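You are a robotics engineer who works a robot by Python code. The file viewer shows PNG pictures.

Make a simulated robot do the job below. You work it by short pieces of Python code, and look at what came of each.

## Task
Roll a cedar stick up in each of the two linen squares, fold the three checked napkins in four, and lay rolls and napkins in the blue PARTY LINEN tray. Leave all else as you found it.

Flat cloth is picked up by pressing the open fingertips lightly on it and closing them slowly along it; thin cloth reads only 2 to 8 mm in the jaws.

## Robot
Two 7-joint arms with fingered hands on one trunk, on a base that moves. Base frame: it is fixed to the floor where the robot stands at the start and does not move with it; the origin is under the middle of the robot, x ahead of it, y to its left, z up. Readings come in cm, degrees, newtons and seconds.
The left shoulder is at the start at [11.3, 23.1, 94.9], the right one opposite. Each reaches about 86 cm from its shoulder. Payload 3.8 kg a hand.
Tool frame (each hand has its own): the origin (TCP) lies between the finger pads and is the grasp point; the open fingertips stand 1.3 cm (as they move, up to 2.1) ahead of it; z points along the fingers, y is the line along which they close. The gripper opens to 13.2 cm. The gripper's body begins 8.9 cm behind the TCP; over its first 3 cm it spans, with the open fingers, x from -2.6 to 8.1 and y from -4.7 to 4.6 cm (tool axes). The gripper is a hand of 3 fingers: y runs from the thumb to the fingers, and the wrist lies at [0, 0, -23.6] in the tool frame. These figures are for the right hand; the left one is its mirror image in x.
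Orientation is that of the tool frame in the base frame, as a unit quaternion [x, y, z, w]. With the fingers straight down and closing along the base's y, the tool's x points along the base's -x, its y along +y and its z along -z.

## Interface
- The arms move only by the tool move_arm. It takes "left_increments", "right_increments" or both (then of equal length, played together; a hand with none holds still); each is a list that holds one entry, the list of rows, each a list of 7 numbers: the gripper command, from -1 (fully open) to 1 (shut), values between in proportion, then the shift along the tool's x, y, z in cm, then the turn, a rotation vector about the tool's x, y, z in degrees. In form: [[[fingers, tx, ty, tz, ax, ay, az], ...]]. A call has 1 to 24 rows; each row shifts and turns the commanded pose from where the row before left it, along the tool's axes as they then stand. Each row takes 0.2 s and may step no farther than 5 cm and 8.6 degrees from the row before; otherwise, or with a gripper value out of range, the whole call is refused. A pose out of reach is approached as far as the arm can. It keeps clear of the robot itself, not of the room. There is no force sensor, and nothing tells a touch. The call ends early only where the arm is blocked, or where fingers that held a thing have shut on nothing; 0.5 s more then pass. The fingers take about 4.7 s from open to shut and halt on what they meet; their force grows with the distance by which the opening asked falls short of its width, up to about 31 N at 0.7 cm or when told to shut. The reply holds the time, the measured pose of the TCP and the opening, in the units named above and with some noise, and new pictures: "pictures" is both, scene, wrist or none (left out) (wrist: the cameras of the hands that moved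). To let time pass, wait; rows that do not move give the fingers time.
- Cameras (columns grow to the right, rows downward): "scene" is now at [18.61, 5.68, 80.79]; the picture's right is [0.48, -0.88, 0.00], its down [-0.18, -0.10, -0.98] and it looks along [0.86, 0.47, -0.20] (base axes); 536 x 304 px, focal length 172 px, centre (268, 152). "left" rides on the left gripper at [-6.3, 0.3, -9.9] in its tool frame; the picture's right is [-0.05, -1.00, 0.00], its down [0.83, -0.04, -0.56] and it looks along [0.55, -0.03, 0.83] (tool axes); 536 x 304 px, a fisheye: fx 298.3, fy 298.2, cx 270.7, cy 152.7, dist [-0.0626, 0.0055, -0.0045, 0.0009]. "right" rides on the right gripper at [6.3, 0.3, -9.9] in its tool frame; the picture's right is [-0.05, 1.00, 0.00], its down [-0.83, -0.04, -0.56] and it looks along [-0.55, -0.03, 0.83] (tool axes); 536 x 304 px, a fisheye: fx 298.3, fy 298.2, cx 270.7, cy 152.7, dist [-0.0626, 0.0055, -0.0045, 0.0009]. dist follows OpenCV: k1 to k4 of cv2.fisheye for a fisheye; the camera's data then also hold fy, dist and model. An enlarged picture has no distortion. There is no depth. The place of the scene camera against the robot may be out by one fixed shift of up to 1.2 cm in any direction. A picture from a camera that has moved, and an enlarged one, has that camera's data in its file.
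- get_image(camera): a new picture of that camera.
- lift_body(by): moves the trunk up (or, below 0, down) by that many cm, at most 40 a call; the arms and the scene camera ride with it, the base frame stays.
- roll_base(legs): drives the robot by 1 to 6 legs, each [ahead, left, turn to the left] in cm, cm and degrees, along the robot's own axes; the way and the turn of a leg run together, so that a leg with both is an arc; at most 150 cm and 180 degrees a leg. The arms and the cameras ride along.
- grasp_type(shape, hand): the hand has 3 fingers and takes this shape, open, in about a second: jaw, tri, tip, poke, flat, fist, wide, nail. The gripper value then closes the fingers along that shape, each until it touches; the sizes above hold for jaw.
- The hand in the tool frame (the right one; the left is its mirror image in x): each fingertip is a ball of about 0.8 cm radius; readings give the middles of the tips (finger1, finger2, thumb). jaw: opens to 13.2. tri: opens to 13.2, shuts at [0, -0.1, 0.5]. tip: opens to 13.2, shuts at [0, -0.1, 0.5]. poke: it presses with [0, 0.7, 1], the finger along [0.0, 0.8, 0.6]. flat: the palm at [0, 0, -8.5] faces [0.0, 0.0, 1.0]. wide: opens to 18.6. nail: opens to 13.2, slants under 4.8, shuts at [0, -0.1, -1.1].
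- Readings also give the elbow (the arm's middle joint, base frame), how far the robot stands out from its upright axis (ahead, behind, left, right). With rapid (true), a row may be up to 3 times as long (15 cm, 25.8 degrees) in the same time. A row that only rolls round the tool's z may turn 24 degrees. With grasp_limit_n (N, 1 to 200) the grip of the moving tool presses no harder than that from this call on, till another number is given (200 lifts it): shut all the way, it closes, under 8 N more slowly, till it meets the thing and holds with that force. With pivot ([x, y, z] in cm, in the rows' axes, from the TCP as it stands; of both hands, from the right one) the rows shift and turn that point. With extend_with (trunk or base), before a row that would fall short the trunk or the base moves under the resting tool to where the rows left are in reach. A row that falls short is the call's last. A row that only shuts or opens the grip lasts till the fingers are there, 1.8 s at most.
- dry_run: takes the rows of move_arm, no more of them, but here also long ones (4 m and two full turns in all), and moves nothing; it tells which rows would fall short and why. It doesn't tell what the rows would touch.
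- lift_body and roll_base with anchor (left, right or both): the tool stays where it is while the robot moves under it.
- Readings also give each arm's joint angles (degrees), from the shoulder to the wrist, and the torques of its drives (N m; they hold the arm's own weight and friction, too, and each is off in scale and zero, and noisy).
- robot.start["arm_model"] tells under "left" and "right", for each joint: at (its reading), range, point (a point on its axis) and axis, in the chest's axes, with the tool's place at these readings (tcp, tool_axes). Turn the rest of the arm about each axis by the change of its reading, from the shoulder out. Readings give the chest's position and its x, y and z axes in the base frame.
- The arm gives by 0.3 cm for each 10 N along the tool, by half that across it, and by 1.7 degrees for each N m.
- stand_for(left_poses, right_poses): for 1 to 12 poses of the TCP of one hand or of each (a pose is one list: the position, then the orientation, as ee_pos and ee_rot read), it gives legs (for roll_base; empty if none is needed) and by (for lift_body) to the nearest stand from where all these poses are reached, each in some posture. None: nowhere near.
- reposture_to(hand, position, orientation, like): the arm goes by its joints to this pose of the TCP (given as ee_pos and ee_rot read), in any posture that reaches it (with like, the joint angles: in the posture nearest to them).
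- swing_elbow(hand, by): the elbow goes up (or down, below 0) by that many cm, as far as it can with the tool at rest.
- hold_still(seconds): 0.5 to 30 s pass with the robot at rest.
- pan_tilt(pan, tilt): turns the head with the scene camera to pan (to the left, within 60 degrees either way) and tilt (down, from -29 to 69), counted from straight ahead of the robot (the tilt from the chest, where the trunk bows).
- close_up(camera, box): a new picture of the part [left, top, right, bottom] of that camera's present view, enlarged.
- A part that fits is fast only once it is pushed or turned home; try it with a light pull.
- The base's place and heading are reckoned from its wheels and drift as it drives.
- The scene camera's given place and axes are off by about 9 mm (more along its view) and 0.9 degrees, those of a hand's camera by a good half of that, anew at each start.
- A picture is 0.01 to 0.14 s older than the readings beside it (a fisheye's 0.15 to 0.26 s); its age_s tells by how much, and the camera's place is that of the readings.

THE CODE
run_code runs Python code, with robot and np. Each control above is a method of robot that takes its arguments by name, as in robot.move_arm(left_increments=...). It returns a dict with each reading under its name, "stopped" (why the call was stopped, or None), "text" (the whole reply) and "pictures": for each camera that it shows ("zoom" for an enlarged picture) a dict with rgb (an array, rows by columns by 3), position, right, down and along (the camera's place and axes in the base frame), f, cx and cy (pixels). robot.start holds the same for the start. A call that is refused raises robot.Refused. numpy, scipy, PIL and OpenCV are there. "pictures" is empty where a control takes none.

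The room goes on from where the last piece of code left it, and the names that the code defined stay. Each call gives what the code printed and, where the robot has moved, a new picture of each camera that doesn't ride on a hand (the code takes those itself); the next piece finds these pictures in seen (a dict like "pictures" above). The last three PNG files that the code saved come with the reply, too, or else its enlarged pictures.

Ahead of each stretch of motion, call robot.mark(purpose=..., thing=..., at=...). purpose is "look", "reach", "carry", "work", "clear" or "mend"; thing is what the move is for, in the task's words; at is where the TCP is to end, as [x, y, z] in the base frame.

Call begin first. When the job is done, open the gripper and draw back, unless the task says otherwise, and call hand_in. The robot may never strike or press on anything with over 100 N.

Request:
begin()

```text
The code runs in /workdir/runs/start0.
time_s: 0.0
left_ee_pos: [50.29, 15.88, 96.39]
left_ee_rot: [-0.002, 1.0, -0.001, 0.003]
left_finger_gap: 13.2
left_shape: jaw
left_fingertips: [[-1.18, 7.42, 0.44], [1.26, 7.38, 0.56], [0.02, -7.54, 0.38]]
left_joint angles: [156.8, 68.9, -86.3, 93.4, -59.6, 104.2, -29.0]
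left_joint torques: [13.89, -0.78, 5.23, -1.13, -0.13, -0.17, 0.09]
left_elbow: [34.0, 39.5, 111.21]
right_ee_pos: [34.65, -13.14, 100.79]
right_ee_rot: [-0.002, 1.0, -0.003, -0.003]
right_finger_gap: 13.2
right_shape: jaw
right_fingertips: [[1.18, 7.41, 0.48], [-1.17, 7.42, 0.52], [0.04, -7.49, 0.37]]
right_joint angles: [162.7, 71.6, -71.3, 113.4, 137.2, -107.9, -3.0]
right_joint torques: [9.66, -0.71, 3.91, -4.22, 0.03, 0.0, 0.07]
right_elbow: [31.38, -40.59, 113.4]
trunk travel left (down, up): [-22.9, 25.2]
robot x, y, heading: [0.16, -0.25, 0.2]
stands out: [59.0, 30.0, 46.0, 47.0]
chest position: [6.81, -0.01, 93.54]
chest axes: [[0.8039, 0.0, -0.5947], [0.0, 1.0, 0.0], [0.5947, 0.0, 0.8039]]
head pan, tilt: [28.9, 11.6]
at 0 s; pictures: scene
```

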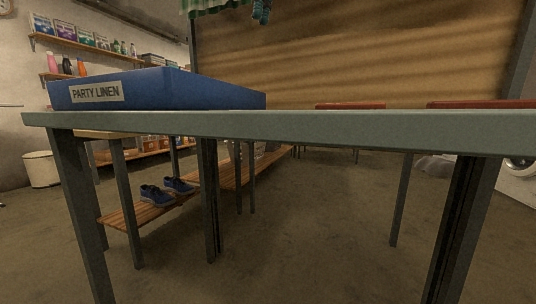

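```python
import pprint
s=robot.start
for k,v in s.items():
    if k not in('pictures','text'): print(k, v)
print({k:{a:b for a,b in v.items() if a!='rgb'} for k,v in s['pictures'].items()})
from PIL import Image
for c in ['left','right']:
    r=robot.get_image(camera=c)
    p=r['pictures'][c]
    print({a:b for a,b in p.items() if a!='rgb'})
    Image.fromarray(p['rgb']).resize((1072,608),Image.LANCZOS).save(c+'.png')
```

```text
stopped None
time_s 0.0
left_ee_pos [50.29, 15.88, 96.39]
left_ee_rot [-0.002, 1.0, -0.001, 0.003]
left_finger_gap 13.2
left_shape jaw
left_fingertips [[-1.18, 7.42, 0.44], [1.26, 7.38, 0.56], [0.02, -7.54, 0.38]]
left_joint angles [156.8, 68.9, -86.3, 93.4, -59.6, 104.2, -29.0]
left_joint torques [13.89, -0.78, 5.23, -1.13, -0.13, -0.17, 0.09]
left_elbow [34.0, 39.5, 111.21]
right_ee_pos [34.65, -13.14, 100.79]
right_ee_rot [-0.002, 1.0, -0.003, -0.003]
right_finger_gap 13.2
right_shape jaw
right_fingertips [[1.18, 7.41, 0.48], [-1.17, 7.42, 0.52], [0.04, -7.49, 0.37]]
right_joint angles [162.7, 71.6, -71.3, 113.4, 137.2, -107.9, -3.0]
right_joint torques [9.66, -0.71, 3.91, -4.22, 0.03, 0.0, 0.07]
right_elbow [31.38, -40.59, 113.4]
trunk travel left (down, up) [-22.9, 25.2]
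robot x, y, heading [0.16, -0.25, 0.2]
stands out [59.0, 30.0, 46.0, 47.0]
chest position [6.81, -0.01, 93.54]
chest axes [[0.8039, 0.0, -0.5947], [0.0, 1.0, 0.0], [0.5947, 0.0, 0.8039]]
head pan, tilt [28.9, 11.6]
arm_model {'left': {'at': [156.83, 68.86, -86.25, 93.41, -59.55, 104.16, -29.03], 'range': [[-66.0, 170.0], [-23.0, 147.0], [-147.0, 147.0], [2.0, 144.0], [-164.0, 164.0], [-115.0, 115.0], [-172.0, 172.0]], 'point': [[2.0, 17.39, 0.0], [2.8, 23.13, 3.74], [5.16, 28.75, 11.25], [11.4, 39.46, 30.34], [14.39, 32.99, 37.32], [19.1, 15.9, 47.07], [22.4, 15.89, 42.67]], 'axis': [[0.0, -0.9553, -0.2955], [-0.9194, -0.1163, 0.3759], [-0.244, -0.5809, -0.7766], [0.9376, 0.0634, -0.342], [-0.2329, 0.8446, -0.482], [0.6978, 0.4904, 0.5221], [-0.5998, 0.0016, 0.8001]], 'slides': [False, False, False, False, False, False, False], 'tcp': [33.27, 15.86, 28.16], 'tool_axes': [[-0.8001, -0.0059, -0.5998], [-0.0038, 1.0, -0.0048], [0.5998, -0.0016, -0.8001]]}, 'right': {'at': [162.72, 71.58, -71.29, 113.45, 137.17, -107.95, -3.01], 'range': [[-66.0, 170.0], [-23.0, 147.0], [-147.0, 147.0], [2.0, 144.0], [-164.0, 164.0], [-115.0, 115.0], [-172.0, 172.0]], 'point': [[2.0, -17.39, 0.0], [2.61, -23.11, 3.81], [4.28, -29.04, 11.27], [7.95, -40.57, 30.54], [7.0, -32.26, 35.96], [4.16, -12.99, 41.46], [7.4, -13.02, 37.01]], 'axis': [[0.0, -0.9553, 0.2955], [0.9549, -0.0878, -0.2838], [0.173, -0.6124, 0.7714], [-0.9819, -0.1689, 0.086], [-0.14, 0.9522, 0.2715], [0.807, -0.0491, 0.5886], [0.589, -0.0066, -0.8081]], 'slides': [False, False, False, False, False, False, False], 'tcp': [18.08, -13.14, 22.36], 'tool_axes': [[-0.8081, -0.0034, -0.589], [0.0011, 1.0, -0.0074], [0.589, -0.0066, -0.8081]]}}
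{'scene': {'position': array([18.61,  5.68, 80.79]), 'right': array([ 0.4833, -0.8754,  0.    ]), 'down': array([-0.1767, -0.0976, -0.9794]), 'along': array([ 0.8574,  0.4734, -0.2019]), 'f': 171.8, 'cx': 268.0, 'cy': 152.0, 'age_s': 0.029}, 'right': {'position': array([ 28.56, -12.59, 110.7 ]), 'right': array([ 0.0485,  0.9988, -0.0065]), 'down': array([ 0.8354, -0.037 ,  0.5484]), 'along': array([ 0.5475, -0.0321, -0.8362]), 'f': 298.3, 'cx': 270.7, 'cy': 152.7, 'fy': 298.2, 'dist': array([-0.0626,  0.0055, -0.0045,  0.0009]), 'model': 'fisheye', 'age_s': 0.204}, 'left': {'position': array([ 56.52,  16.14, 106.32]), 'right': array([ 0.0574, -0.9983,  0.0012]), 'down': array([-0.8331, -0.0473,  0.5511]), 'along': array([-0.5501, -0.0327, -0.8345]), 'f': 298.3, 'cx': 270.7, 'cy': 152.7, 'fy': 298.2, 'dist': array([-0.0626,  0.0055, -0.0045,  0.0009]), 'model': 'fisheye', 'age_s': 0.209}}
{'position': array([ 56.52,  16.14, 106.32]), 'right': array([ 0.0574, -0.9983,  0.0012]), 'down': array([-0.8331, -0.0473,  0.5511]), 'along': array([-0.5501, -0.0327, -0.8345]), 'f': 298.3, 'cx': 270.7, 'cy': 152.7, 'fy': 298.2, 'dist': array([-0.0626,  0.0055, -0.0045,  0.0009]), 'model': 'fisheye', 'age_s': 0.209}
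{'position': array([ 28.56, -12.59, 110.7 ]), 'right': array([ 0.0485,  0.9988, -0.0065]), 'down': array([ 0.8354, -0.037 ,  0.5484]), 'along': array([ 0.5475, -0.0321, -0.8362]), 'f': 298.3, 'cx': 270.7, 'cy': 152.7, 'fy': 298.2, 'dist': array([-0.0626,  0.0055, -0.0045,  0.0009]), 'model': 'fisheye', 'age_s': 0.204}
at 0 s; pictures: left.png, right.png
```

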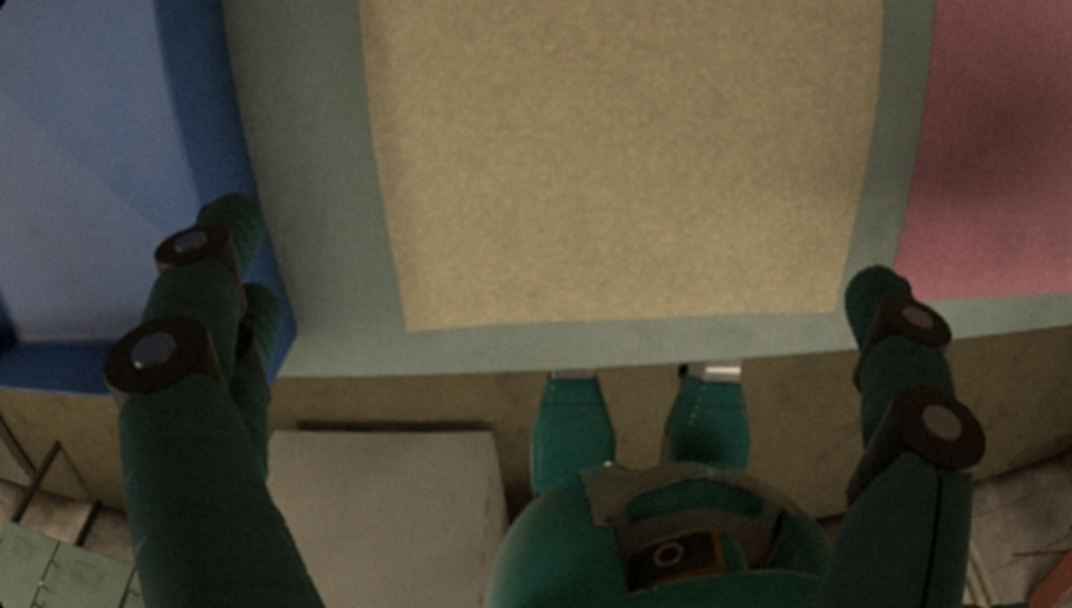

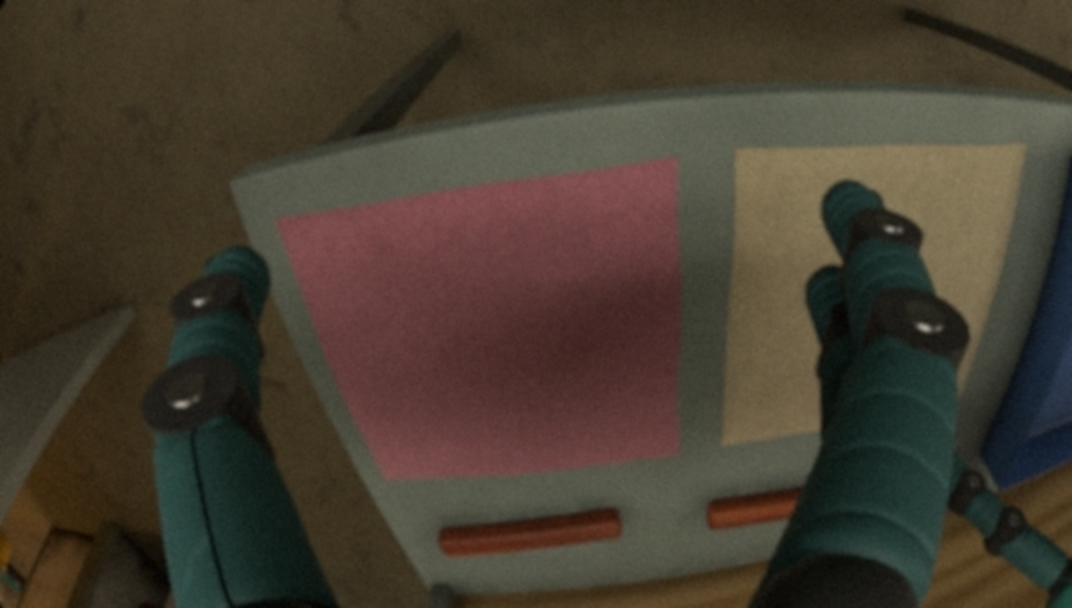

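```python
def show(r,keys=None):
    for k,v in r.items():
        if k in('pictures','text'): continue
        if keys is None or any(q in k for q in keys): print(k,v)
robot.mark(purpose="look",thing="table with linen squares",at=[34.65,-13.14,120])
r=robot.lift_body(by=24)
show(r)
r=robot.pan_tilt(pan=0,tilt=45)
p=r['pictures']['scene']
print({a:b for a,b in p.items() if a!='rgb'})
Image.fromarray(p['rgb']).resize((1608,912),Image.LANCZOS).save('s.png')
```

```text
stopped None
time_s 3.5
left_ee_pos [50.39, 15.84, 120.1]
left_ee_rot [-0.003, 1.0, 0.0, 0.001]
left_finger_gap 13.2
left_shape jaw
left_fingertips [[-1.18, 7.42, 0.44], [1.26, 7.38, 0.56], [0.02, -7.54, 0.38]]
left_joint angles [114.4, 52.3, -64.5, 73.7, -74.3, 112.7, -38.1]
left_joint torques [17.18, 2.93, 5.5, 0.19, 0.0, -0.09, 0.15]
left_elbow [31.2, 35.29, 131.51]
right_ee_pos [34.82, -13.11, 124.53]
right_ee_rot [-0.001, 1.0, -0.002, -0.006]
right_finger_gap 13.2
right_shape jaw
right_fingertips [[1.18, 7.41, 0.48], [-1.17, 7.42, 0.52], [0.04, -7.49, 0.37]]
right_joint angles [118.6, 59.9, -54.8, 101.7, 124.5, -115.1, -9.6]
right_joint torques [13.05, 3.09, 5.22, -2.83, 0.11, -0.09, 0.09]
right_elbow [28.2, -38.51, 134.19]
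trunk travel left (down, up) [-46.9, 1.2]
robot x, y, heading [0.18, -0.25, 0.2]
stands out [59.0, 28.0, 42.0, 46.0]
chest position [-0.54, 0.01, 117.36]
chest axes [[0.9832, 0.0, -0.1823], [0.0, 1.0, 0.0], [0.1823, 0.0, 0.9832]]
head pan, tilt [28.9, 11.6]
{'position': array([2.067e+01, 2.000e-02, 1.011e+02]), 'right': array([ 0.0015, -1.    ,  0.    ]), 'down': array([-0.7076, -0.001 , -0.7066]), 'along': array([ 0.7066,  0.001 , -0.7076]), 'f': 171.8, 'cx': 268.0, 'cy': 152.0, 'age_s': 0.02}
at 5 s; pictures: scene, s.png
```

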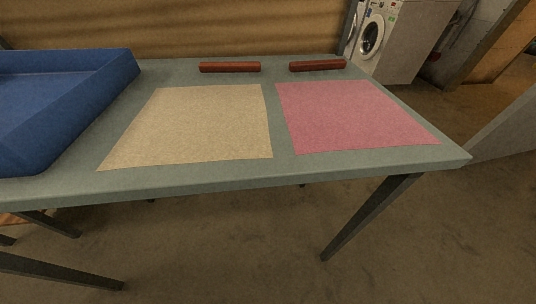

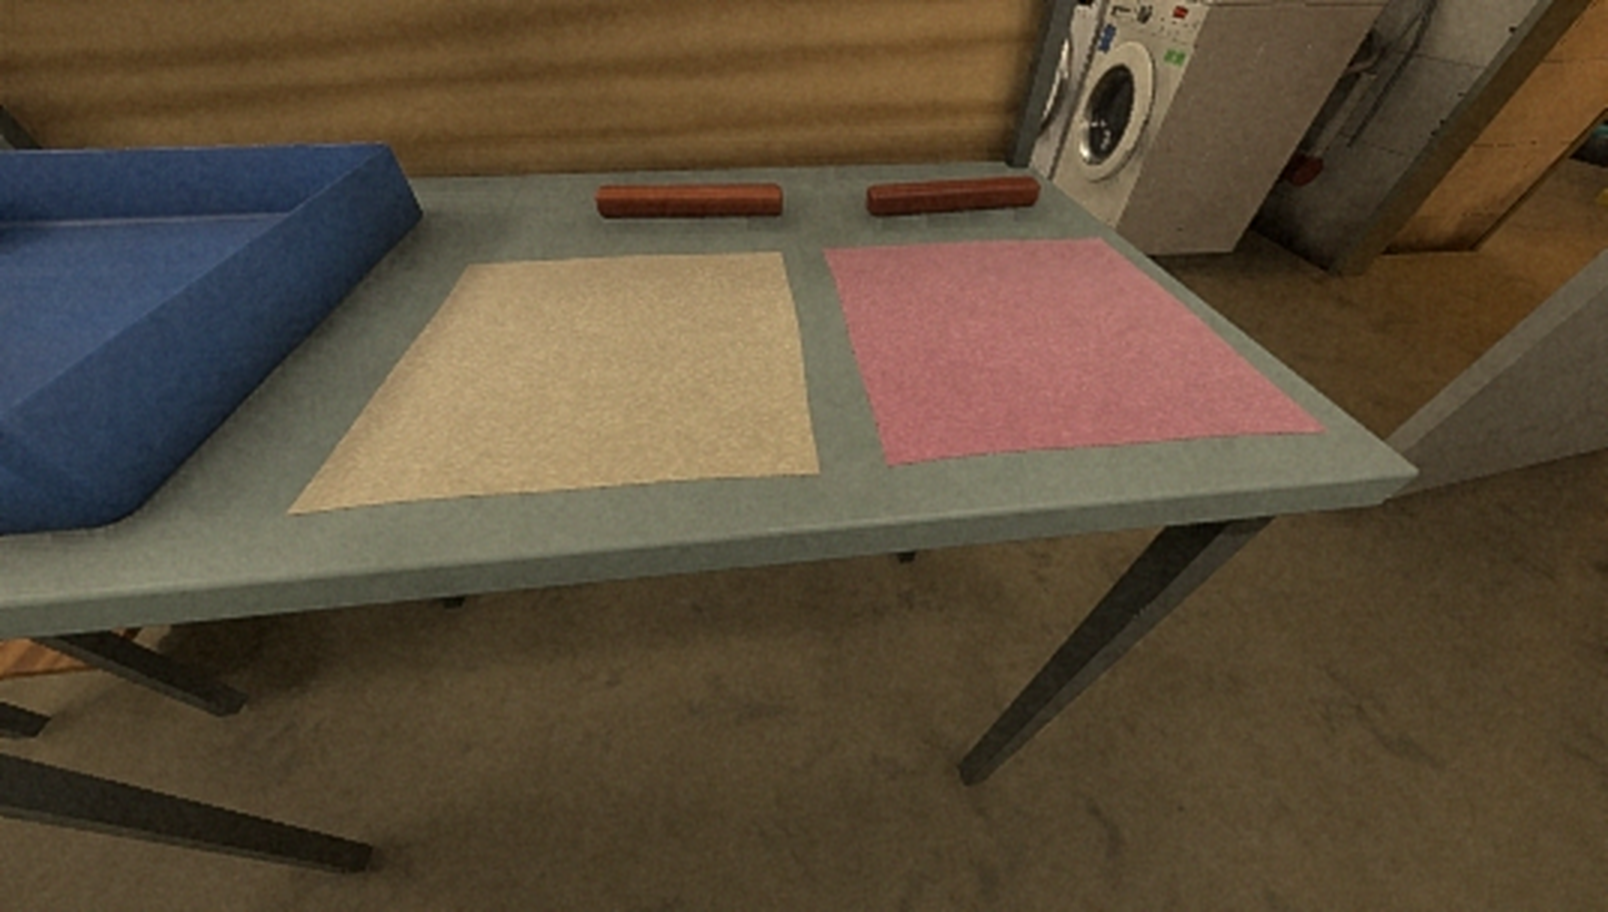

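```python
import pickle
PICS={}
PICS['s0']=p
for c in ['left','right']:
    PICS[c+'0']=robot.get_image(camera=c)['pictures'][c]
def sv(p,name,s=3):
    im=Image.fromarray(p['rgb']); im.resize((im.width*s,im.height*s),Image.LANCZOS).save(name+'.png')
robot.mark(purpose="look",thing="checked napkins",at=[34.8,-13.1,124.5])
r=robot.pan_tilt(pan=35,tilt=5)
PICS['s1']=r['pictures']['scene']; sv(PICS['s1'],'s1')
sv(PICS['left0'],'l',2); sv(PICS['right0'],'r',2)
```

```text
at 6 s; pictures: scene, s1.png, l.png, r.png
```

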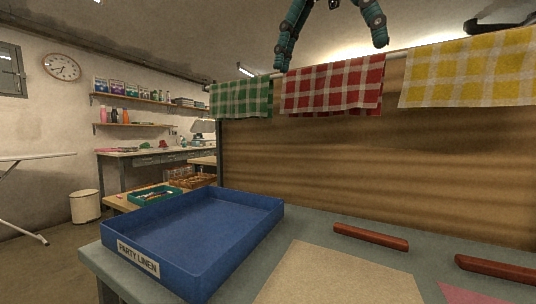

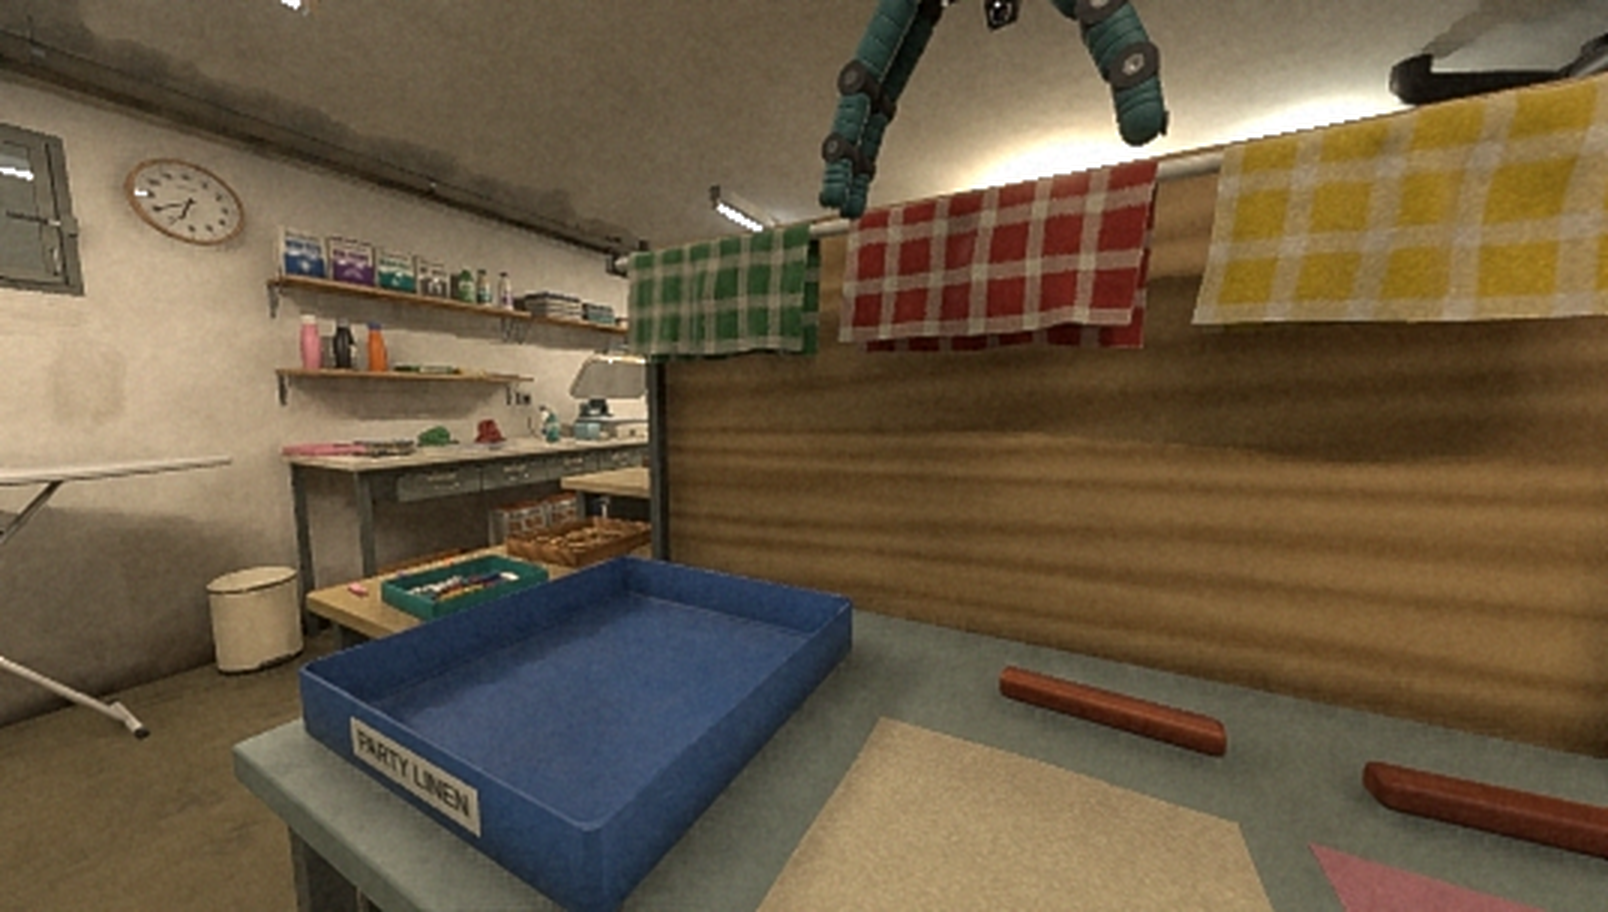

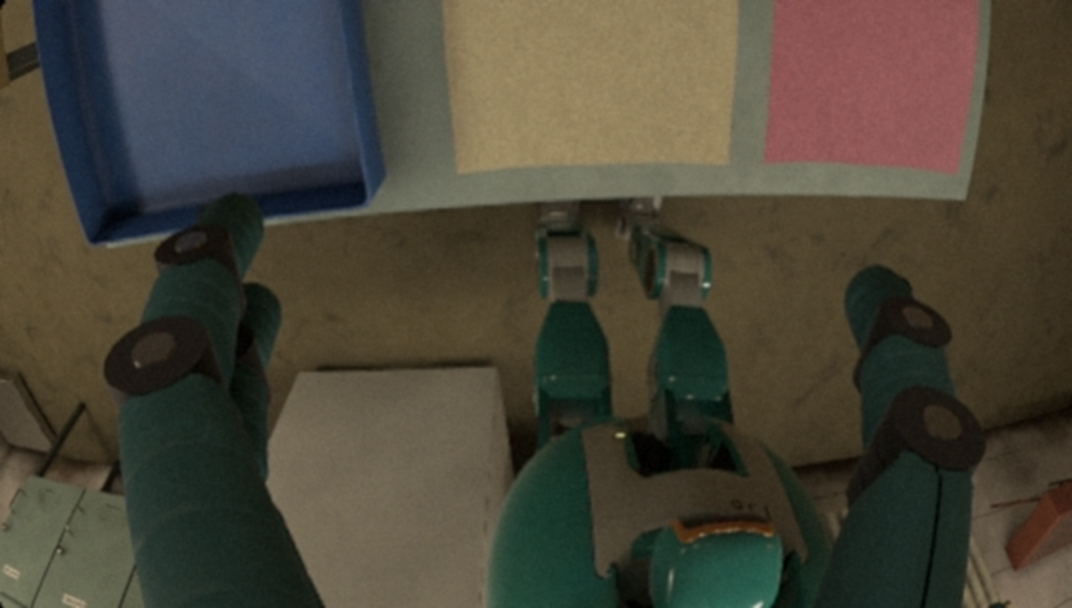

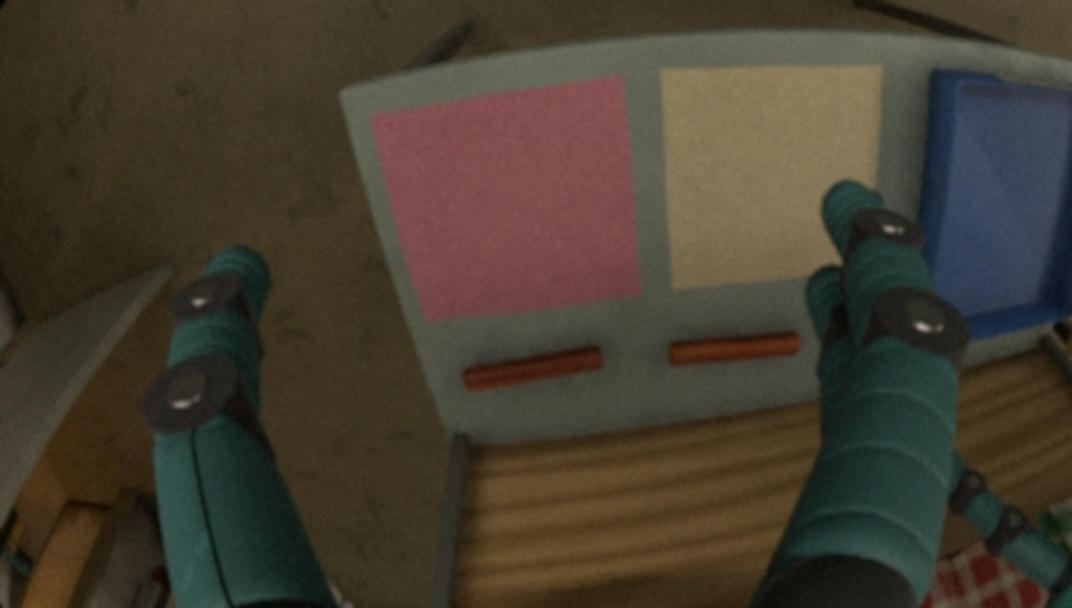

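```python
import cv2
from scipy.spatial.transform import Rotation as R
np.set_printoptions(precision=2,suppress=True)
PICS['rS']=robot.start['pictures']['right'];PICS['lS']=robot.start['pictures']['left'];PICS['sS']=robot.start['pictures']['scene']
def ray(p,u,v):
    if p.get('model')=='fisheye':
        x=(u-p['cx'])/p['f']; y=(v-p['cy'])/p['fy']; td=np.hypot(x,y); k=p['dist']; t=td
        for _ in range(20):
            t=td/(1+k[0]*t**2+k[1]*t**4+k[2]*t**6+k[3]*t**8)
        s=np.sin(t)/max(td,1e-9); d=np.array([x*s,y*s,np.cos(t)])
    else:
        d=np.array([(u-p['cx'])/p['f'],(v-p['cy'])/p.get('fy',p['f']),1.])
    d=d[0]*np.array(p['right'])+d[1]*np.array(p['down'])+d[2]*np.array(p['along'])
    return np.array(p['position'],float),d/np.linalg.norm(d)
def proj(p,X):
    X=np.asarray(X,float)-np.array(p['position'])
    x=X@np.array(p['right']);y=X@np.array(p['down']);z=X@np.array(p['along'])
    if p.get('model')=='fisheye':
        r=np.hypot(x,y); t=np.arctan2(r,z);k=p['dist']
        td=t*(1+k[0]*t**2+k[1]*t**4+k[2]*t**6+k[3]*t**8)
        td=np.where(t>1.5,10,td)
        s=td/np.maximum(r,1e-9)
        return np.stack([p['cx']+p['f']*x*s,p['cy']+p['fy']*y*s],-1)
    z=np.where(z<1e-3,1e-3,z)
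    return np.stack([p['cx']+p['f']*x/z,p['cy']+p.get('fy',p['f'])*y/z],-1)
def onz(p,u,v,z):
    o,d=ray(p,u,v); return o+d*(z-o[2])/d[2]
def onx(p,u,v,x):
    o,d=ray(p,u,v); return o+d*(x-o[0])/d[0]
def tri(obs):
    A=np.zeros((3,3));b=np.zeros(3);rs=[ray(*o) for o in obs]
    for o,d in rs:
        M=np.eye(3)-np.outer(d,d);A+=M;b+=M@o
    X=np.linalg.solve(A,b)
    return X,[round(float(np.linalg.norm(np.cross(X-o,d))),2) for o,d in rs]
def U(x,s): return (x+0.5)/s-0.5
def ob(n,u,v,s): return (PICS[n],U(u,s),U(v,s))
pts={
'pink NR':[ob('s0',1325,431,3),ob('right0',371,118,2),ob('rS',277,220,2),ob('left0',959,174,2)],
'pink NL':[ob('s0',889,466,3),ob('right0',623,75,2),ob('rS',678,156,2),ob('left0',764,161,2)],
'pink FL':[ob('s0',824,249,3),ob('right0',641,295,2),ob('rS',680,455,2)],
'pink FR':[ob('s0',1102,238,3),ob('right0',425,320,2),ob('rS',387,480,2)],
'beige NR':[ob('s0',819,472,3),ob('right0',660,70,2),ob('rS',736,149,2),ob('left0',729,164,2),ob('lS',838,311,2)],
'beige NL':[ob('s0',288,514,3),ob('right0',882,65,2),ob('rS',1026,144,2),ob('left0',457,173,2),ob('lS',406,331,2)],
'beige FR':[ob('s0',781,252,3),ob('right0',673,290,2),ob('rS',722,445,2),ob('s1',1238,823,3)],
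'beige FL':[ob('s0',468,266,3),ob('s1',882,717,3),ob('right0',0,0,2)][:2],
'table NR':[ob('s0',1417,470,3),ob('right0',341,94,2),ob('rS',232,183,2),ob('left0',966,199,2)],
}
for k,v in pts.items():
    print(k,*tri(v), [onz(*o,82.5)[:2] for o in v])
```

```text
pink NR [ 42.45 -30.07  80.3 ] [0.84, 0.74, 0.92, 1.0] [array([ 41.26, -27.88]), array([ 41.16, -29.23]), array([ 40.58, -28.31]), array([ 44.  , -28.27])]
pink NL [39.99 -5.47 79.74] [1.24, 0.83, 0.74, 0.69] [array([38.61, -4.17]), array([38.67, -6.16]), array([38.29, -6.37]), array([41.52, -4.5 ])]
pink FL [61.79 -3.24 82.42] [2.08, 0.86, 1.38] [array([64.36, -1.54]), array([61.74, -4.12]), array([60.19, -4.43])]
pink FR [ 63.76 -26.21  82.69] [1.6, 0.91, 1.12] [array([ 66.7 , -26.23]), array([ 63.83, -27.2 ]), array([ 62.29, -26.18])]
beige NR [39.47 -1.98 79.94] [1.51, 0.86, 0.81, 0.51, 0.54] [array([38.19, -0.65]), array([38.19, -2.83]), array([37.87, -3.28]), array([40.81, -1.21]), array([41.39, -0.65])]
beige NL [36.6  22.85 80.08] [2.57, 0.88, 1.05, 0.64, 0.49] [array([35.51, 23.79]), array([35.89, 20.34]), array([35.76, 18.6 ]), array([38.19, 22.37]), array([38.92, 21.94])]
beige FR [62.07  0.61 81.85] [1.92, 1.17, 1.83, 1.04] [array([63.75,  2.11]), array([61.27, -0.72]), array([59.47, -1.39]), array([61.9,  1.6])]
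beige FL [56.09 24.09 84.72] [0.09, 0.09] [array([61.06, 27.36]), array([59.23, 25.7 ])]
table NR [ 39.59 -32.88  80.08] [0.87, 0.71, 0.86, 1.02] [array([ 38.38, -30.4 ]), array([ 38.42, -31.84]), array([ 37.97, -30.73]), array([ 41.4 , -30.53])]
at 6 s; pictures: none, as the robot has not moved
```

```python
def zoom(cam,box,name=None):
    r=robot.close_up(camera=cam,box=[int(b) for b in box]); p=r['pictures']['zoom']
    if name:
        PICS[name]=p; Image.fromarray(p['rgb']).save(name+'.png')
    return p
p=zoom('scene',[195,40,400,135],'z1'); print(p['rgb'].shape,{a:b for a,b in p.items() if a!='rgb'})
p=zoom('scene',[380,10,536,125],'z2'); print(p['rgb'].shape)
p=zoom('scene',[320,205,430,267],'z3'); print(p['rgb'].shape)
```

```text
(304, 536, 3) {'position': array([ 20.34,   6.68, 108.95]), 'right': array([ 0.57, -0.82,  0.  ]), 'down': array([-0.07, -0.05, -1.  ]), 'along': array([ 0.82,  0.57, -0.09]), 'f': 449.2, 'cx': 190.9, 'cy': 320.6, 'age_s': 0.017}
(304, 536, 3)
(304, 536, 3)
at 6 s; pictures: z1.png, z2.png, z3.png
```

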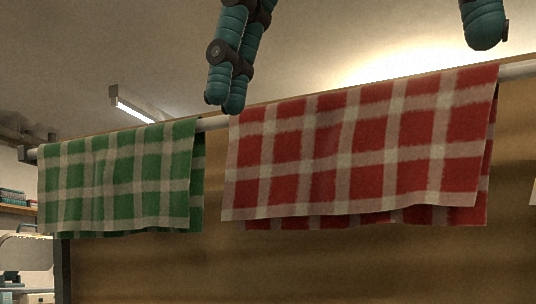

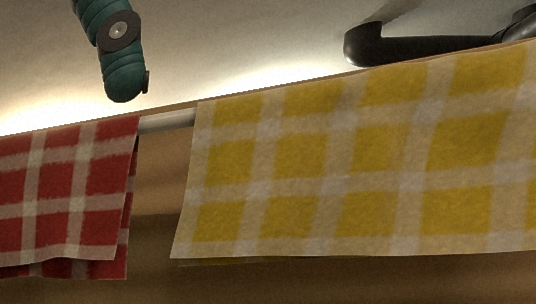

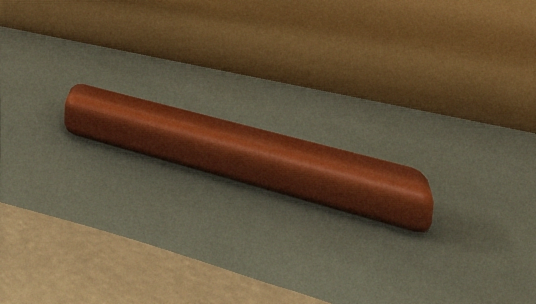

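```python
robot.mark(purpose="look",thing="rail and linen squares",at=[34.8,-13.1,124.5])
r=robot.pan_tilt(pan=-3,tilt=15)
PICS['s2']=r['pictures']['scene']; sv(PICS['s2'],'s2')
print({a:b for a,b in PICS['s2'].items() if a!='rgb'})
```

```text
{'position': array([ 22.51,  -0.59, 106.89]), 'right': array([-0.05, -1.  ,  0.  ]), 'down': array([-0.26,  0.01, -0.97]), 'along': array([ 0.96, -0.05, -0.26]), 'f': 171.8, 'cx': 268.0, 'cy': 152.0, 'age_s': 0.017}
at 8 s; pictures: scene, s2.png
```

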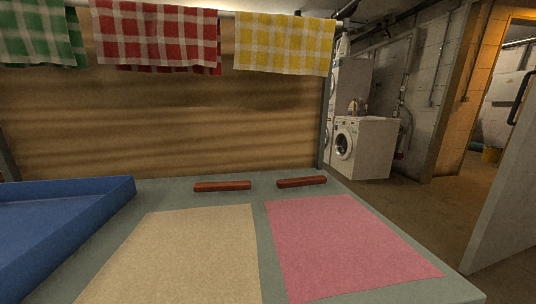

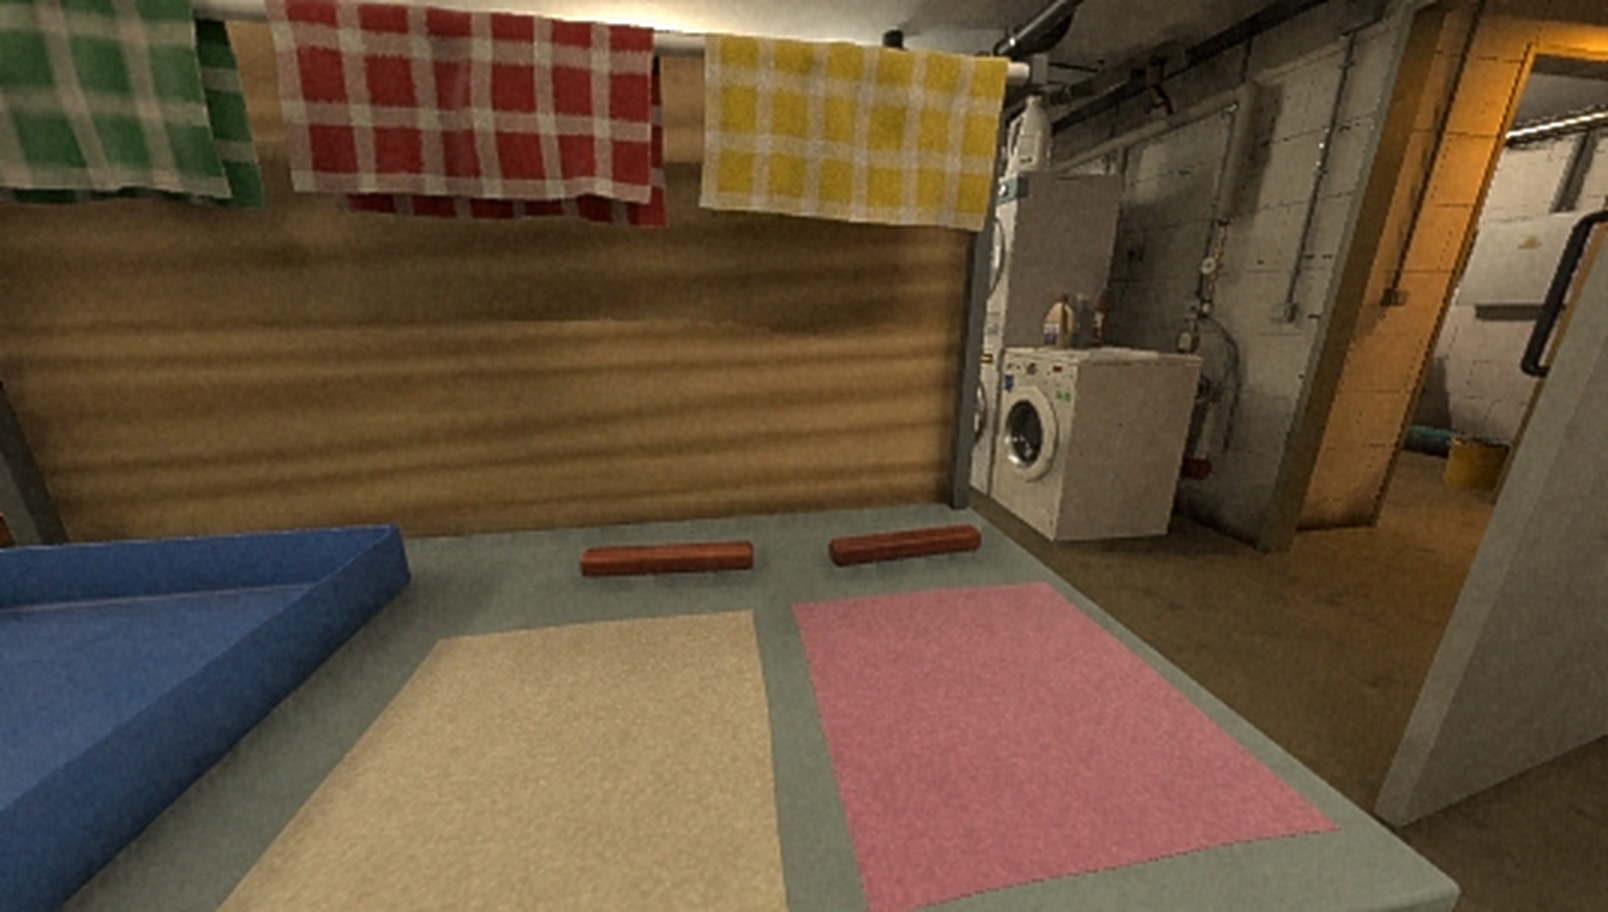

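```python
last=r
def pose(r,h): return np.array(r[h+'_ee_pos'],float),R.from_quat(r[h+'_ee_rot'])
def tips(r,h):
    P,Q=pose(r,h); return P+Q.apply(np.array(r[h+'_fingertips']))
from PIL import ImageDraw
for h in ['right','left']:
    p=PICS[h+'0']; uv=proj(p,tips(r,h)); print(h,uv)
    im=Image.fromarray(p['rgb']).resize((536*3,304*3),Image.LANCZOS); im=im.point(lambda v:min(255,v*1.7)); d=ImageDraw.Draw(im)
    for X,(u,v) in zip(tips(r,h),uv):
        rad=0.8/np.linalg.norm(X-p['position'])*298*3
        u=(u+.5)*3;v=(v+.5)*3; d.ellipse([u-rad,v-rad,u+rad,v+rad],outline='red')
    im.save(h+'.png')
print(proj(PICS['s1'],tips(r,'left'))*3+1)
```

```text
right [[435.75 108.39]
 [425.28 153.06]
 [104.96 147.46]]
left [[ 99.72 111.8 ]
 [112.69 156.21]
 [430.5  150.24]]
[[ 868.97  244.02]
 [ 851.14  235.69]
 [1138.66  177.91]]
at 8 s; pictures: right.png, left.png
```

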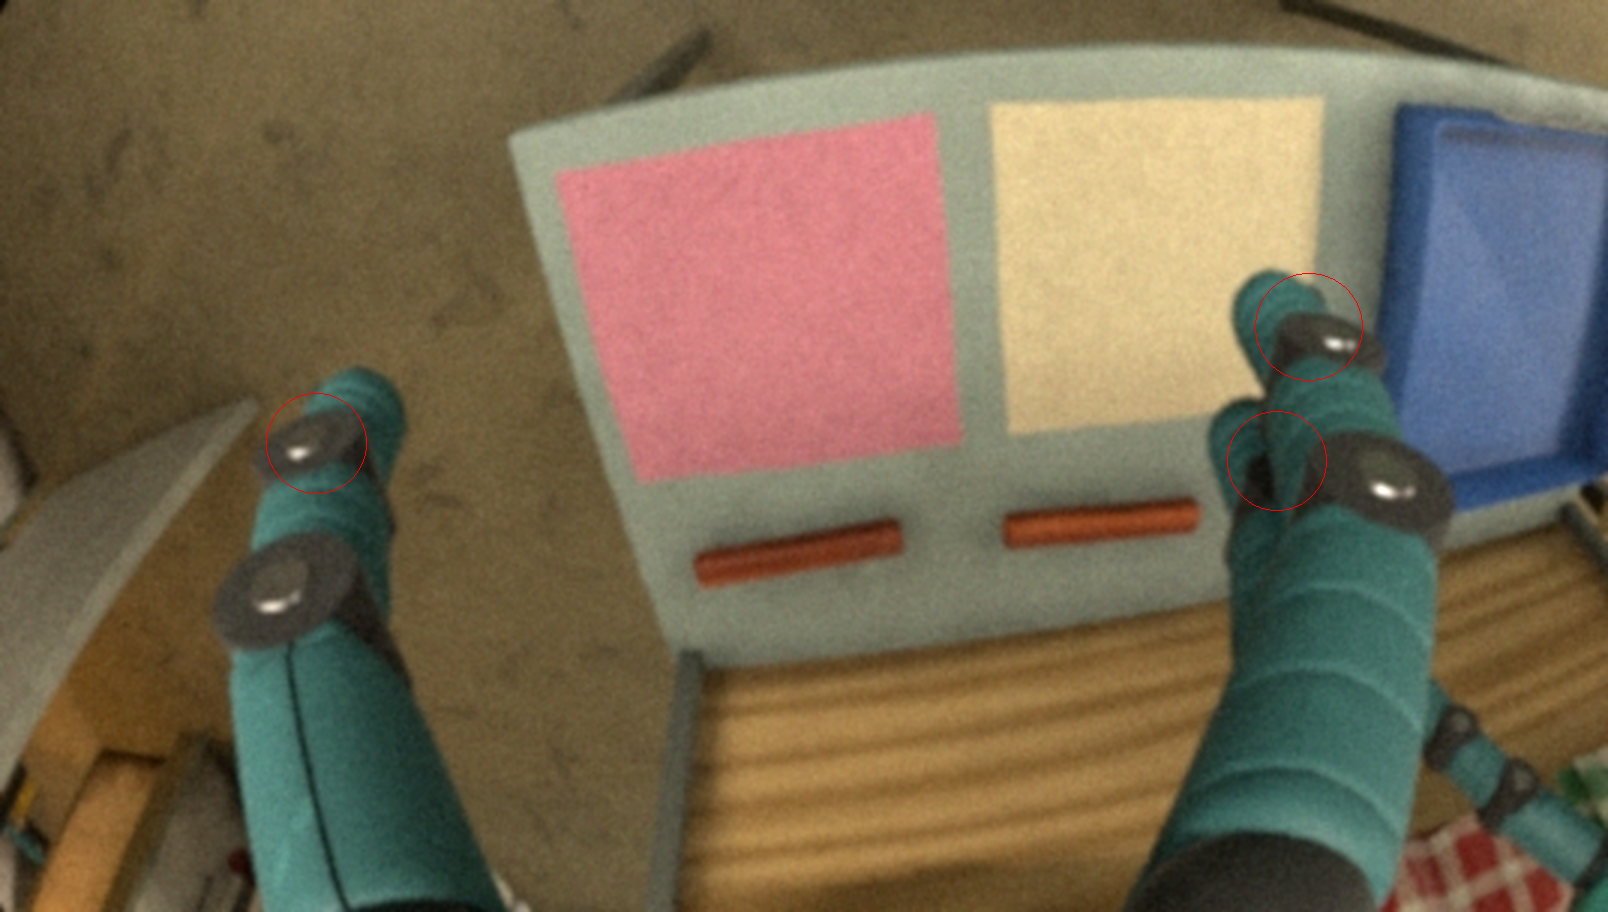

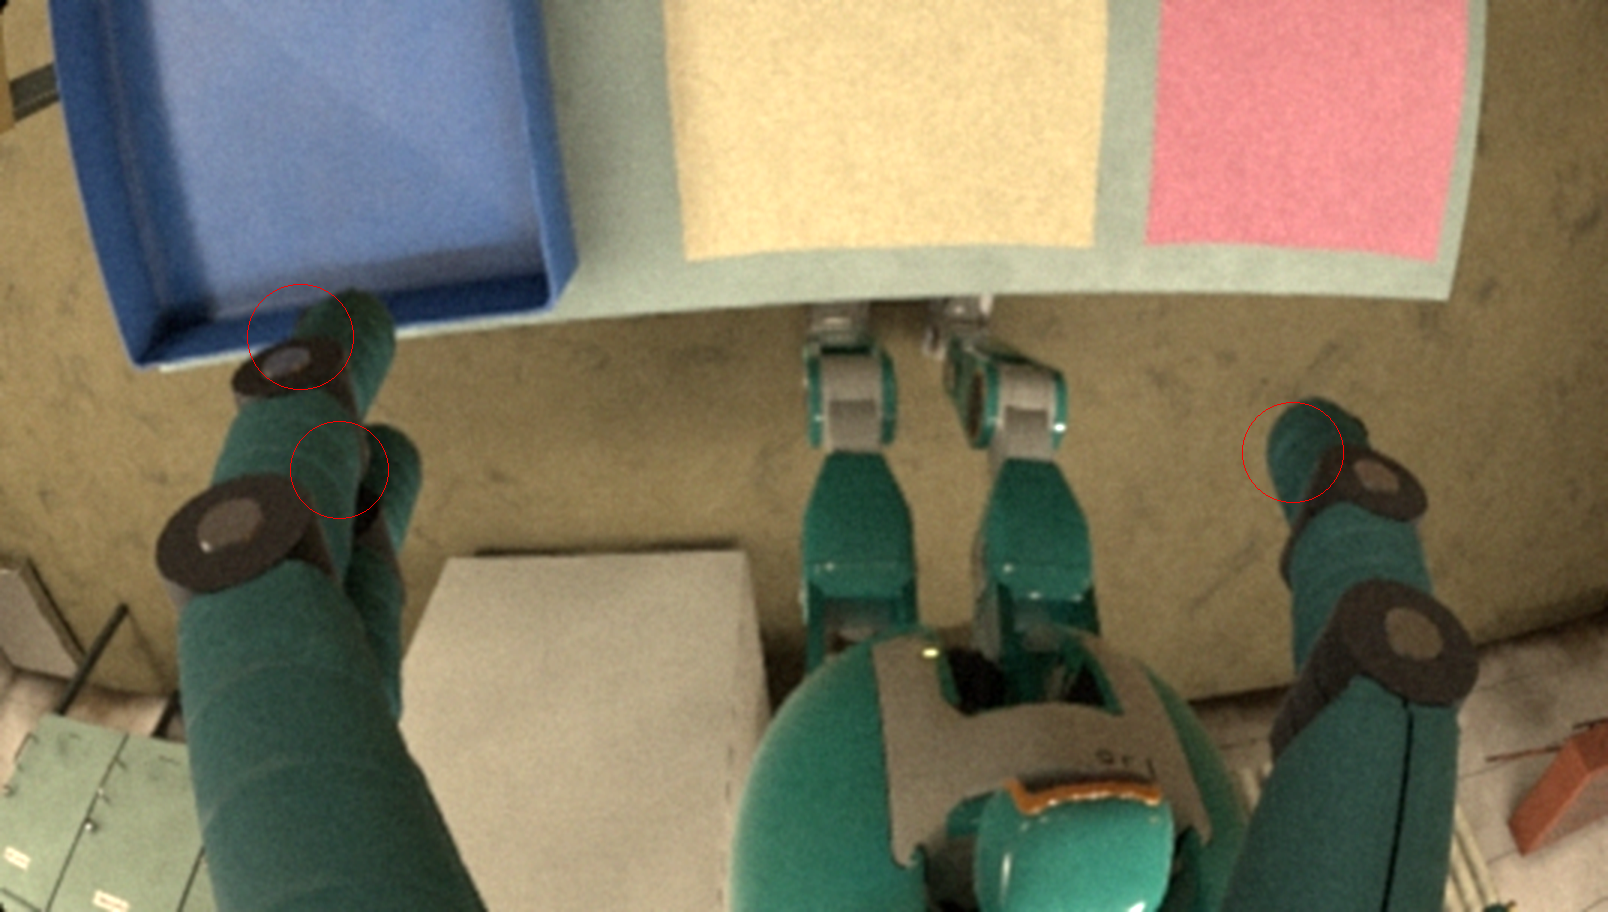

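```python
from scipy.optimize import least_squares
CAM={'s0':'scene','s1':'scene','s2':'scene','sS':'scene','right0':'right','rS':'right','left0':'left','lS':'left'}
CAL={'scene':np.zeros(9),'right':np.zeros(9),'left':np.zeros(9)}
def cal(p,c,CALx=None):
    v=(CALx or CAL)[c]; q=dict(p)
    M=np.stack([p['right'],p['down'],p['along']],1)
    q['position']=np.array(p['position'])+M@v[3:6]+v[6:9]
    M2=M@R.from_rotvec(np.radians(v[:3])).as_matrix()
    q['right'],q['down'],q['along']=M2[:,0],M2[:,1],M2[:,2]
    return q
OBS={ # name:(on table?, [(pic,u,v,scale)])
'pNR':(1,[('s0',1325,431,3),('right0',556,176,3),('rS',277,220,2),('left0',1438,261,3),('s2',1338,827,3)]),
'pNL':(1,[('s0',889,466,3),('right0',935,112,3),('rS',678,156,2),('left0',1146,242,3)]),
'pFL':(1,[('s0',824,249,3),('right0',963,442,3),('rS',680,455,2),('s2',791,605,3),('s1',1309,843,3)]),
'pFR':(1,[('s0',1102,238,3),('right0',638,481,3),('rS',387,480,2),('s2',1046,582,3)]),
'bNR':(1,[('s0',819,472,3),('right0',990,104,3),('rS',736,149,2),('left0',1094,246,3),('lS',838,311,2)]),
'bNL':(1,[('s0',288,514,3),('right0',1325,97,3),('rS',1026,144,2),('left0',686,260,3),('lS',406,331,2)]),
'bFR':(1,[('s0',781,252,3),('right0',1009,435,3),('rS',722,445,2),('s1',1238,823,3),('s2',752,610,3)]),
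'bFL':(1,[('s0',468,266,3),('s1',882,717,3),('s2',440,640,3)]),
'tNR':(1,[('s0',1417,470,3),('right0',510,139,3),('rS',232,183,2),('left0',1448,298,3),('s2',1459,888,3)]),
'tNL':(1,[('s1',233,748,3),('left0',160,371,3),('sS',21.5,112.5,1)]),
'trFRtop':(0,[('s0',388,144,3),('s1',851,598,3),('s2',396,525,3),('sS',266.5,92.5,1)]),
'trNLtop':(0,[('s1',300,667,3),('left0',135,365,3),('sS',46.5,82,1)]),
'trNRtop':(0,[('s1',595,829,3),('left0',551,309,3),('sS',166,66.5,1),('right0',1438,122,3)]),
'trFLtop':(0,[('s1',625,556,3)]),
'redBL':(0,[('s1',839,341,3),('s2',293,191,3)]),
'redBR':(0,[('s1',1136,320,3),('s2',650,202,3)]),
'yelBL':(0,[('s1',1193,323,3),('s2',700,207,3)]),
'grBR':(0,[('s1',803,350,3),('s2',231,196,3)]),
}
del OBS['trFLtop']
TIP=[(PICS['right0'],'right',tips(r,'right'),[(1279,315),(1252,442),(358,412)],3,3.),
     (PICS['left0'],'left',tips(r,'left'),[(349,337),(378,468),(1313,444)],3,3.),
     (PICS['s1'],'scene',tips(r,'left'),[(853,203),(835,195),(1140,122)],3,1.5)]
def bundle():
    names=list(OBS); pn=[n for n in CAM if CAM[n]!='scene']
    X0=[tri([ob(*o) for o in OBS[n][1]])[0] for n in names]
    x0=np.r_[np.zeros(27),80,np.ravel(X0),np.zeros(6*len(pn))]
    def un(x): return {'scene':x[:9],'right':x[9:18],'left':x[18:27]}
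    def f(x):
        C=un(x); X=x[28:28+3*len(names)].reshape(-1,3); E=x[28+3*len(names):].reshape(-1,6); res=[]
        P={n:cal(PICS[n],CAM[n],C) for n in CAM}
        for n,e in zip(pn,E): P[n]=cal(P[n],'e',{'e':np.r_[e,0,0,0]}); res+=list(e/0.15)
        for n,Xi in zip(names,X):
            if OBS[n][0]: res.append((Xi[2]-x[27]+(0.2 if n[0]=='t' else 0))/0.1)
            for pic,u,v,s in OBS[n][1]: res+=list((proj(P[pic],Xi)-[U(u,s),U(v,s)])/0.7)
        for p,c,T,uv,s,sg in TIP: res+=list(((proj(cal(p,c,C),T)-U(np.array(uv),s))/sg).ravel())
        res+=list(x[:9]/np.array([.6,.6,.6,.5,.5,.8,.6,.6,.6]))
        for k in(9,18): res+=list(x[k:k+9]/np.array([.4,.4,.4,.3,.3,.5,.2,.2,.2]))
        return np.array(res)
    s=least_squares(f,x0,loss='soft_l1'); print('cost',s.cost,len(s.fun))
    x=s.x; print(un(x),'table',x[27]); 
    return un(x),dict(zip(names,x[28:28+3*len(names)].reshape(-1,3))),s
C,PT,sol=bundle(); CAL.update(C)
for k,v in PT.items(): print(k,v,[ (o[0],np.round(proj(cal(PICS[o[0]],CAM[o[0]]),v)-[U(o[1],o[3]),U(o[2],o[3])],1).tolist()) for o in OBS[k][1]])
for p,c,T,uv,s,sg in TIP: print(proj(cal(p,c),T)-U(np.array(uv),s))
```

```text
cost 25.656334516135843 205
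{'scene': array([-1.07,  0.89,  0.15,  0.27,  0.37,  1.48,  0.31, -0.26, -0.62]), 'right': array([-0.92,  0.53,  0.  , -0.12,  0.14, -0.88,  0.01, -0.05,  0.1 ]), 'left': array([-0.22, -0.23,  0.33, -0.44,  0.  , -0.05, -0.  ,  0.13,  0.01])} table 79.69863140023729
pNR [ 42.6  -30.17  79.68] [('s0', [0.4, -0.6]), ('right0', [0.0, -0.2]), ('rS', [1.1, 0.9]), ('left0', [-0.3, 0.4]), ('s2', [-0.1, 0.2])]
pNL [39.95 -5.25 79.64] [('s0', [-0.1, -0.2]), ('right0', [0.5, 0.1]), ('rS', [0.8, 1.2]), ('left0', [0.5, 1.4])]
pFL [65.2  -2.78 79.71] [('s0', [-0.1, 0.1]), ('right0', [0.4, 0.9]), ('rS', [0.7, -0.1]), ('s2', [0.3, 0.0]), ('s1', [0.0, -0.1])]
pFR [ 67.63 -27.83  79.72] [('s0', [-0.0, 0.1]), ('right0', [0.5, 0.8]), ('rS', [0.6, 0.2]), ('s2', [0.0, 0.1])]
bNR [39.41 -1.72 79.71] [('s0', [0.8, 0.1]), ('right0', [0.4, 0.4]), ('rS', [0.9, 1.1]), ('left0', [0.6, 0.8]), ('lS', [-1.6, -0.8])]
bNL [36.84 23.38 79.72] [('s0', [-0.2, -0.1]), ('right0', [0.1, 0.4]), ('rS', [0.5, 0.5]), ('left0', [0.4, 0.4]), ('lS', [-0.2, -0.9])]
bFR [64.61  0.79 79.69] [('s0', [0.3, 0.1]), ('right0', [0.6, 0.4]), ('rS', [0.7, 0.8]), ('s1', [0.0, 0.2]), ('s2', [0.0, 0.1])]
bFL [61.92 25.85 79.71] [('s0', [0.6, -0.1]), ('s1', [-0.4, 0.0]), ('s2', [-0.1, 0.0])]
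tNR [ 39.68 -33.04  79.48] [('s0', [-0.2, 0.0]), ('right0', [0.4, 0.0]), ('rS', [0.9, 0.7]), ('left0', [0.5, 1.1]), ('s2', [0.1, -0.3])]
tNL [28.52 68.54 79.52] [('s1', [0.3, -0.3]), ('left0', [0.7, 0.3]), ('sS', [-0.3, 0.5])]
trFRtop [71.04 33.82 85.97] [('s0', [-0.3, -0.3]), ('s1', [0.5, 0.4]), ('s2', [0.4, 0.1]), ('sS', [-1.1, 0.1])]
trNLtop [32.34 65.   85.84] [('s1', [0.3, 0.1]), ('left0', [0.4, 1.1]), ('sS', [0.0, 0.2])]
trNRtop [36.19 30.12 85.74] [('s1', [-1.2, -0.1]), ('left0', [1.7, 0.0]), ('sS', [-0.1, -0.1]), ('right0', [0.4, 0.7])]
redBL [ 71.65  36.14 114.4 ] [('s1', [-0.1, 0.4]), ('s2', [0.1, -0.3])]
redBR [ 73.24   8.76 114.38] [('s1', [-0.1, 0.8]), ('s2', [0.2, -0.8])]
yelBL [ 75.4    4.87 114.25] [('s1', [-0.0, 0.1]), ('s2', [0.0, -0.1])]
grBR [ 71.54  40.79 113.87] [('s1', [0.0, -0.2]), ('s2', [-0.0, 0.1])]
[[-0.16 -1.72]
 [-0.5  -2.2 ]
 [-4.31  2.45]]
[[-4.56 -0.89]
 [-1.55  0.36]
 [ 3.05  0.64]]
[[ 0.13  1.04]
 [-0.34  0.1 ]
 [-0.24  0.96]]
at 8 s; pictures: none, as the robot has not moved
```

```python
ZT=79.5
def ortho(p,x0,x1,y0,y1,z,s=12,grid=5,gain=1.3):
    xs=np.arange(x1,x0,-1/s); ys=np.arange(y1,y0,-1/s)
    Y,X=np.meshgrid(ys,xs); W=np.stack([X,Y,np.full_like(X,z)],-1)
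    uv=proj(p,W).astype(np.float32)
    im=cv2.remap(np.ascontiguousarray(p['rgb']),uv[...,0],uv[...,1],cv2.INTER_CUBIC)
    im=Image.fromarray(np.clip(im*gain,0,255).astype(np.uint8)); d=ImageDraw.Draw(im,'RGBA')
    if grid:
        for x in np.arange(np.ceil(x0/grid)*grid,x1,grid):
            d.line([0,(x1-x)*s,im.width,(x1-x)*s],fill=(255,255,255,70)); d.text((2,(x1-x)*s),'%g'%x,fill='yellow')
        for y in np.arange(np.ceil(y0/grid)*grid,y1,grid):
            d.line([(y1-y)*s,0,(y1-y)*s,im.height],fill=(255,255,255,70)); d.text(((y1-y)*s+2,2),'%g'%y,fill='yellow')
    return im
ortho(cal(PICS['right0'],'right'),25,95,-40,75,ZT+1.1).save('o1.png')
zoom('scene',[185,165,335,205],'z1')
zoom('scene',[300,0,380,45],'z2')
Image.fromarray(np.vstack([PICS['z1']['rgb'],PICS['z2']['rgb']])).resize((1072,1216),Image.LANCZOS).save('z.png')
import os; os.remove('z1.png');os.remove('z2.png')
```

```text
at 8 s; pictures: o1.png, z.png
```

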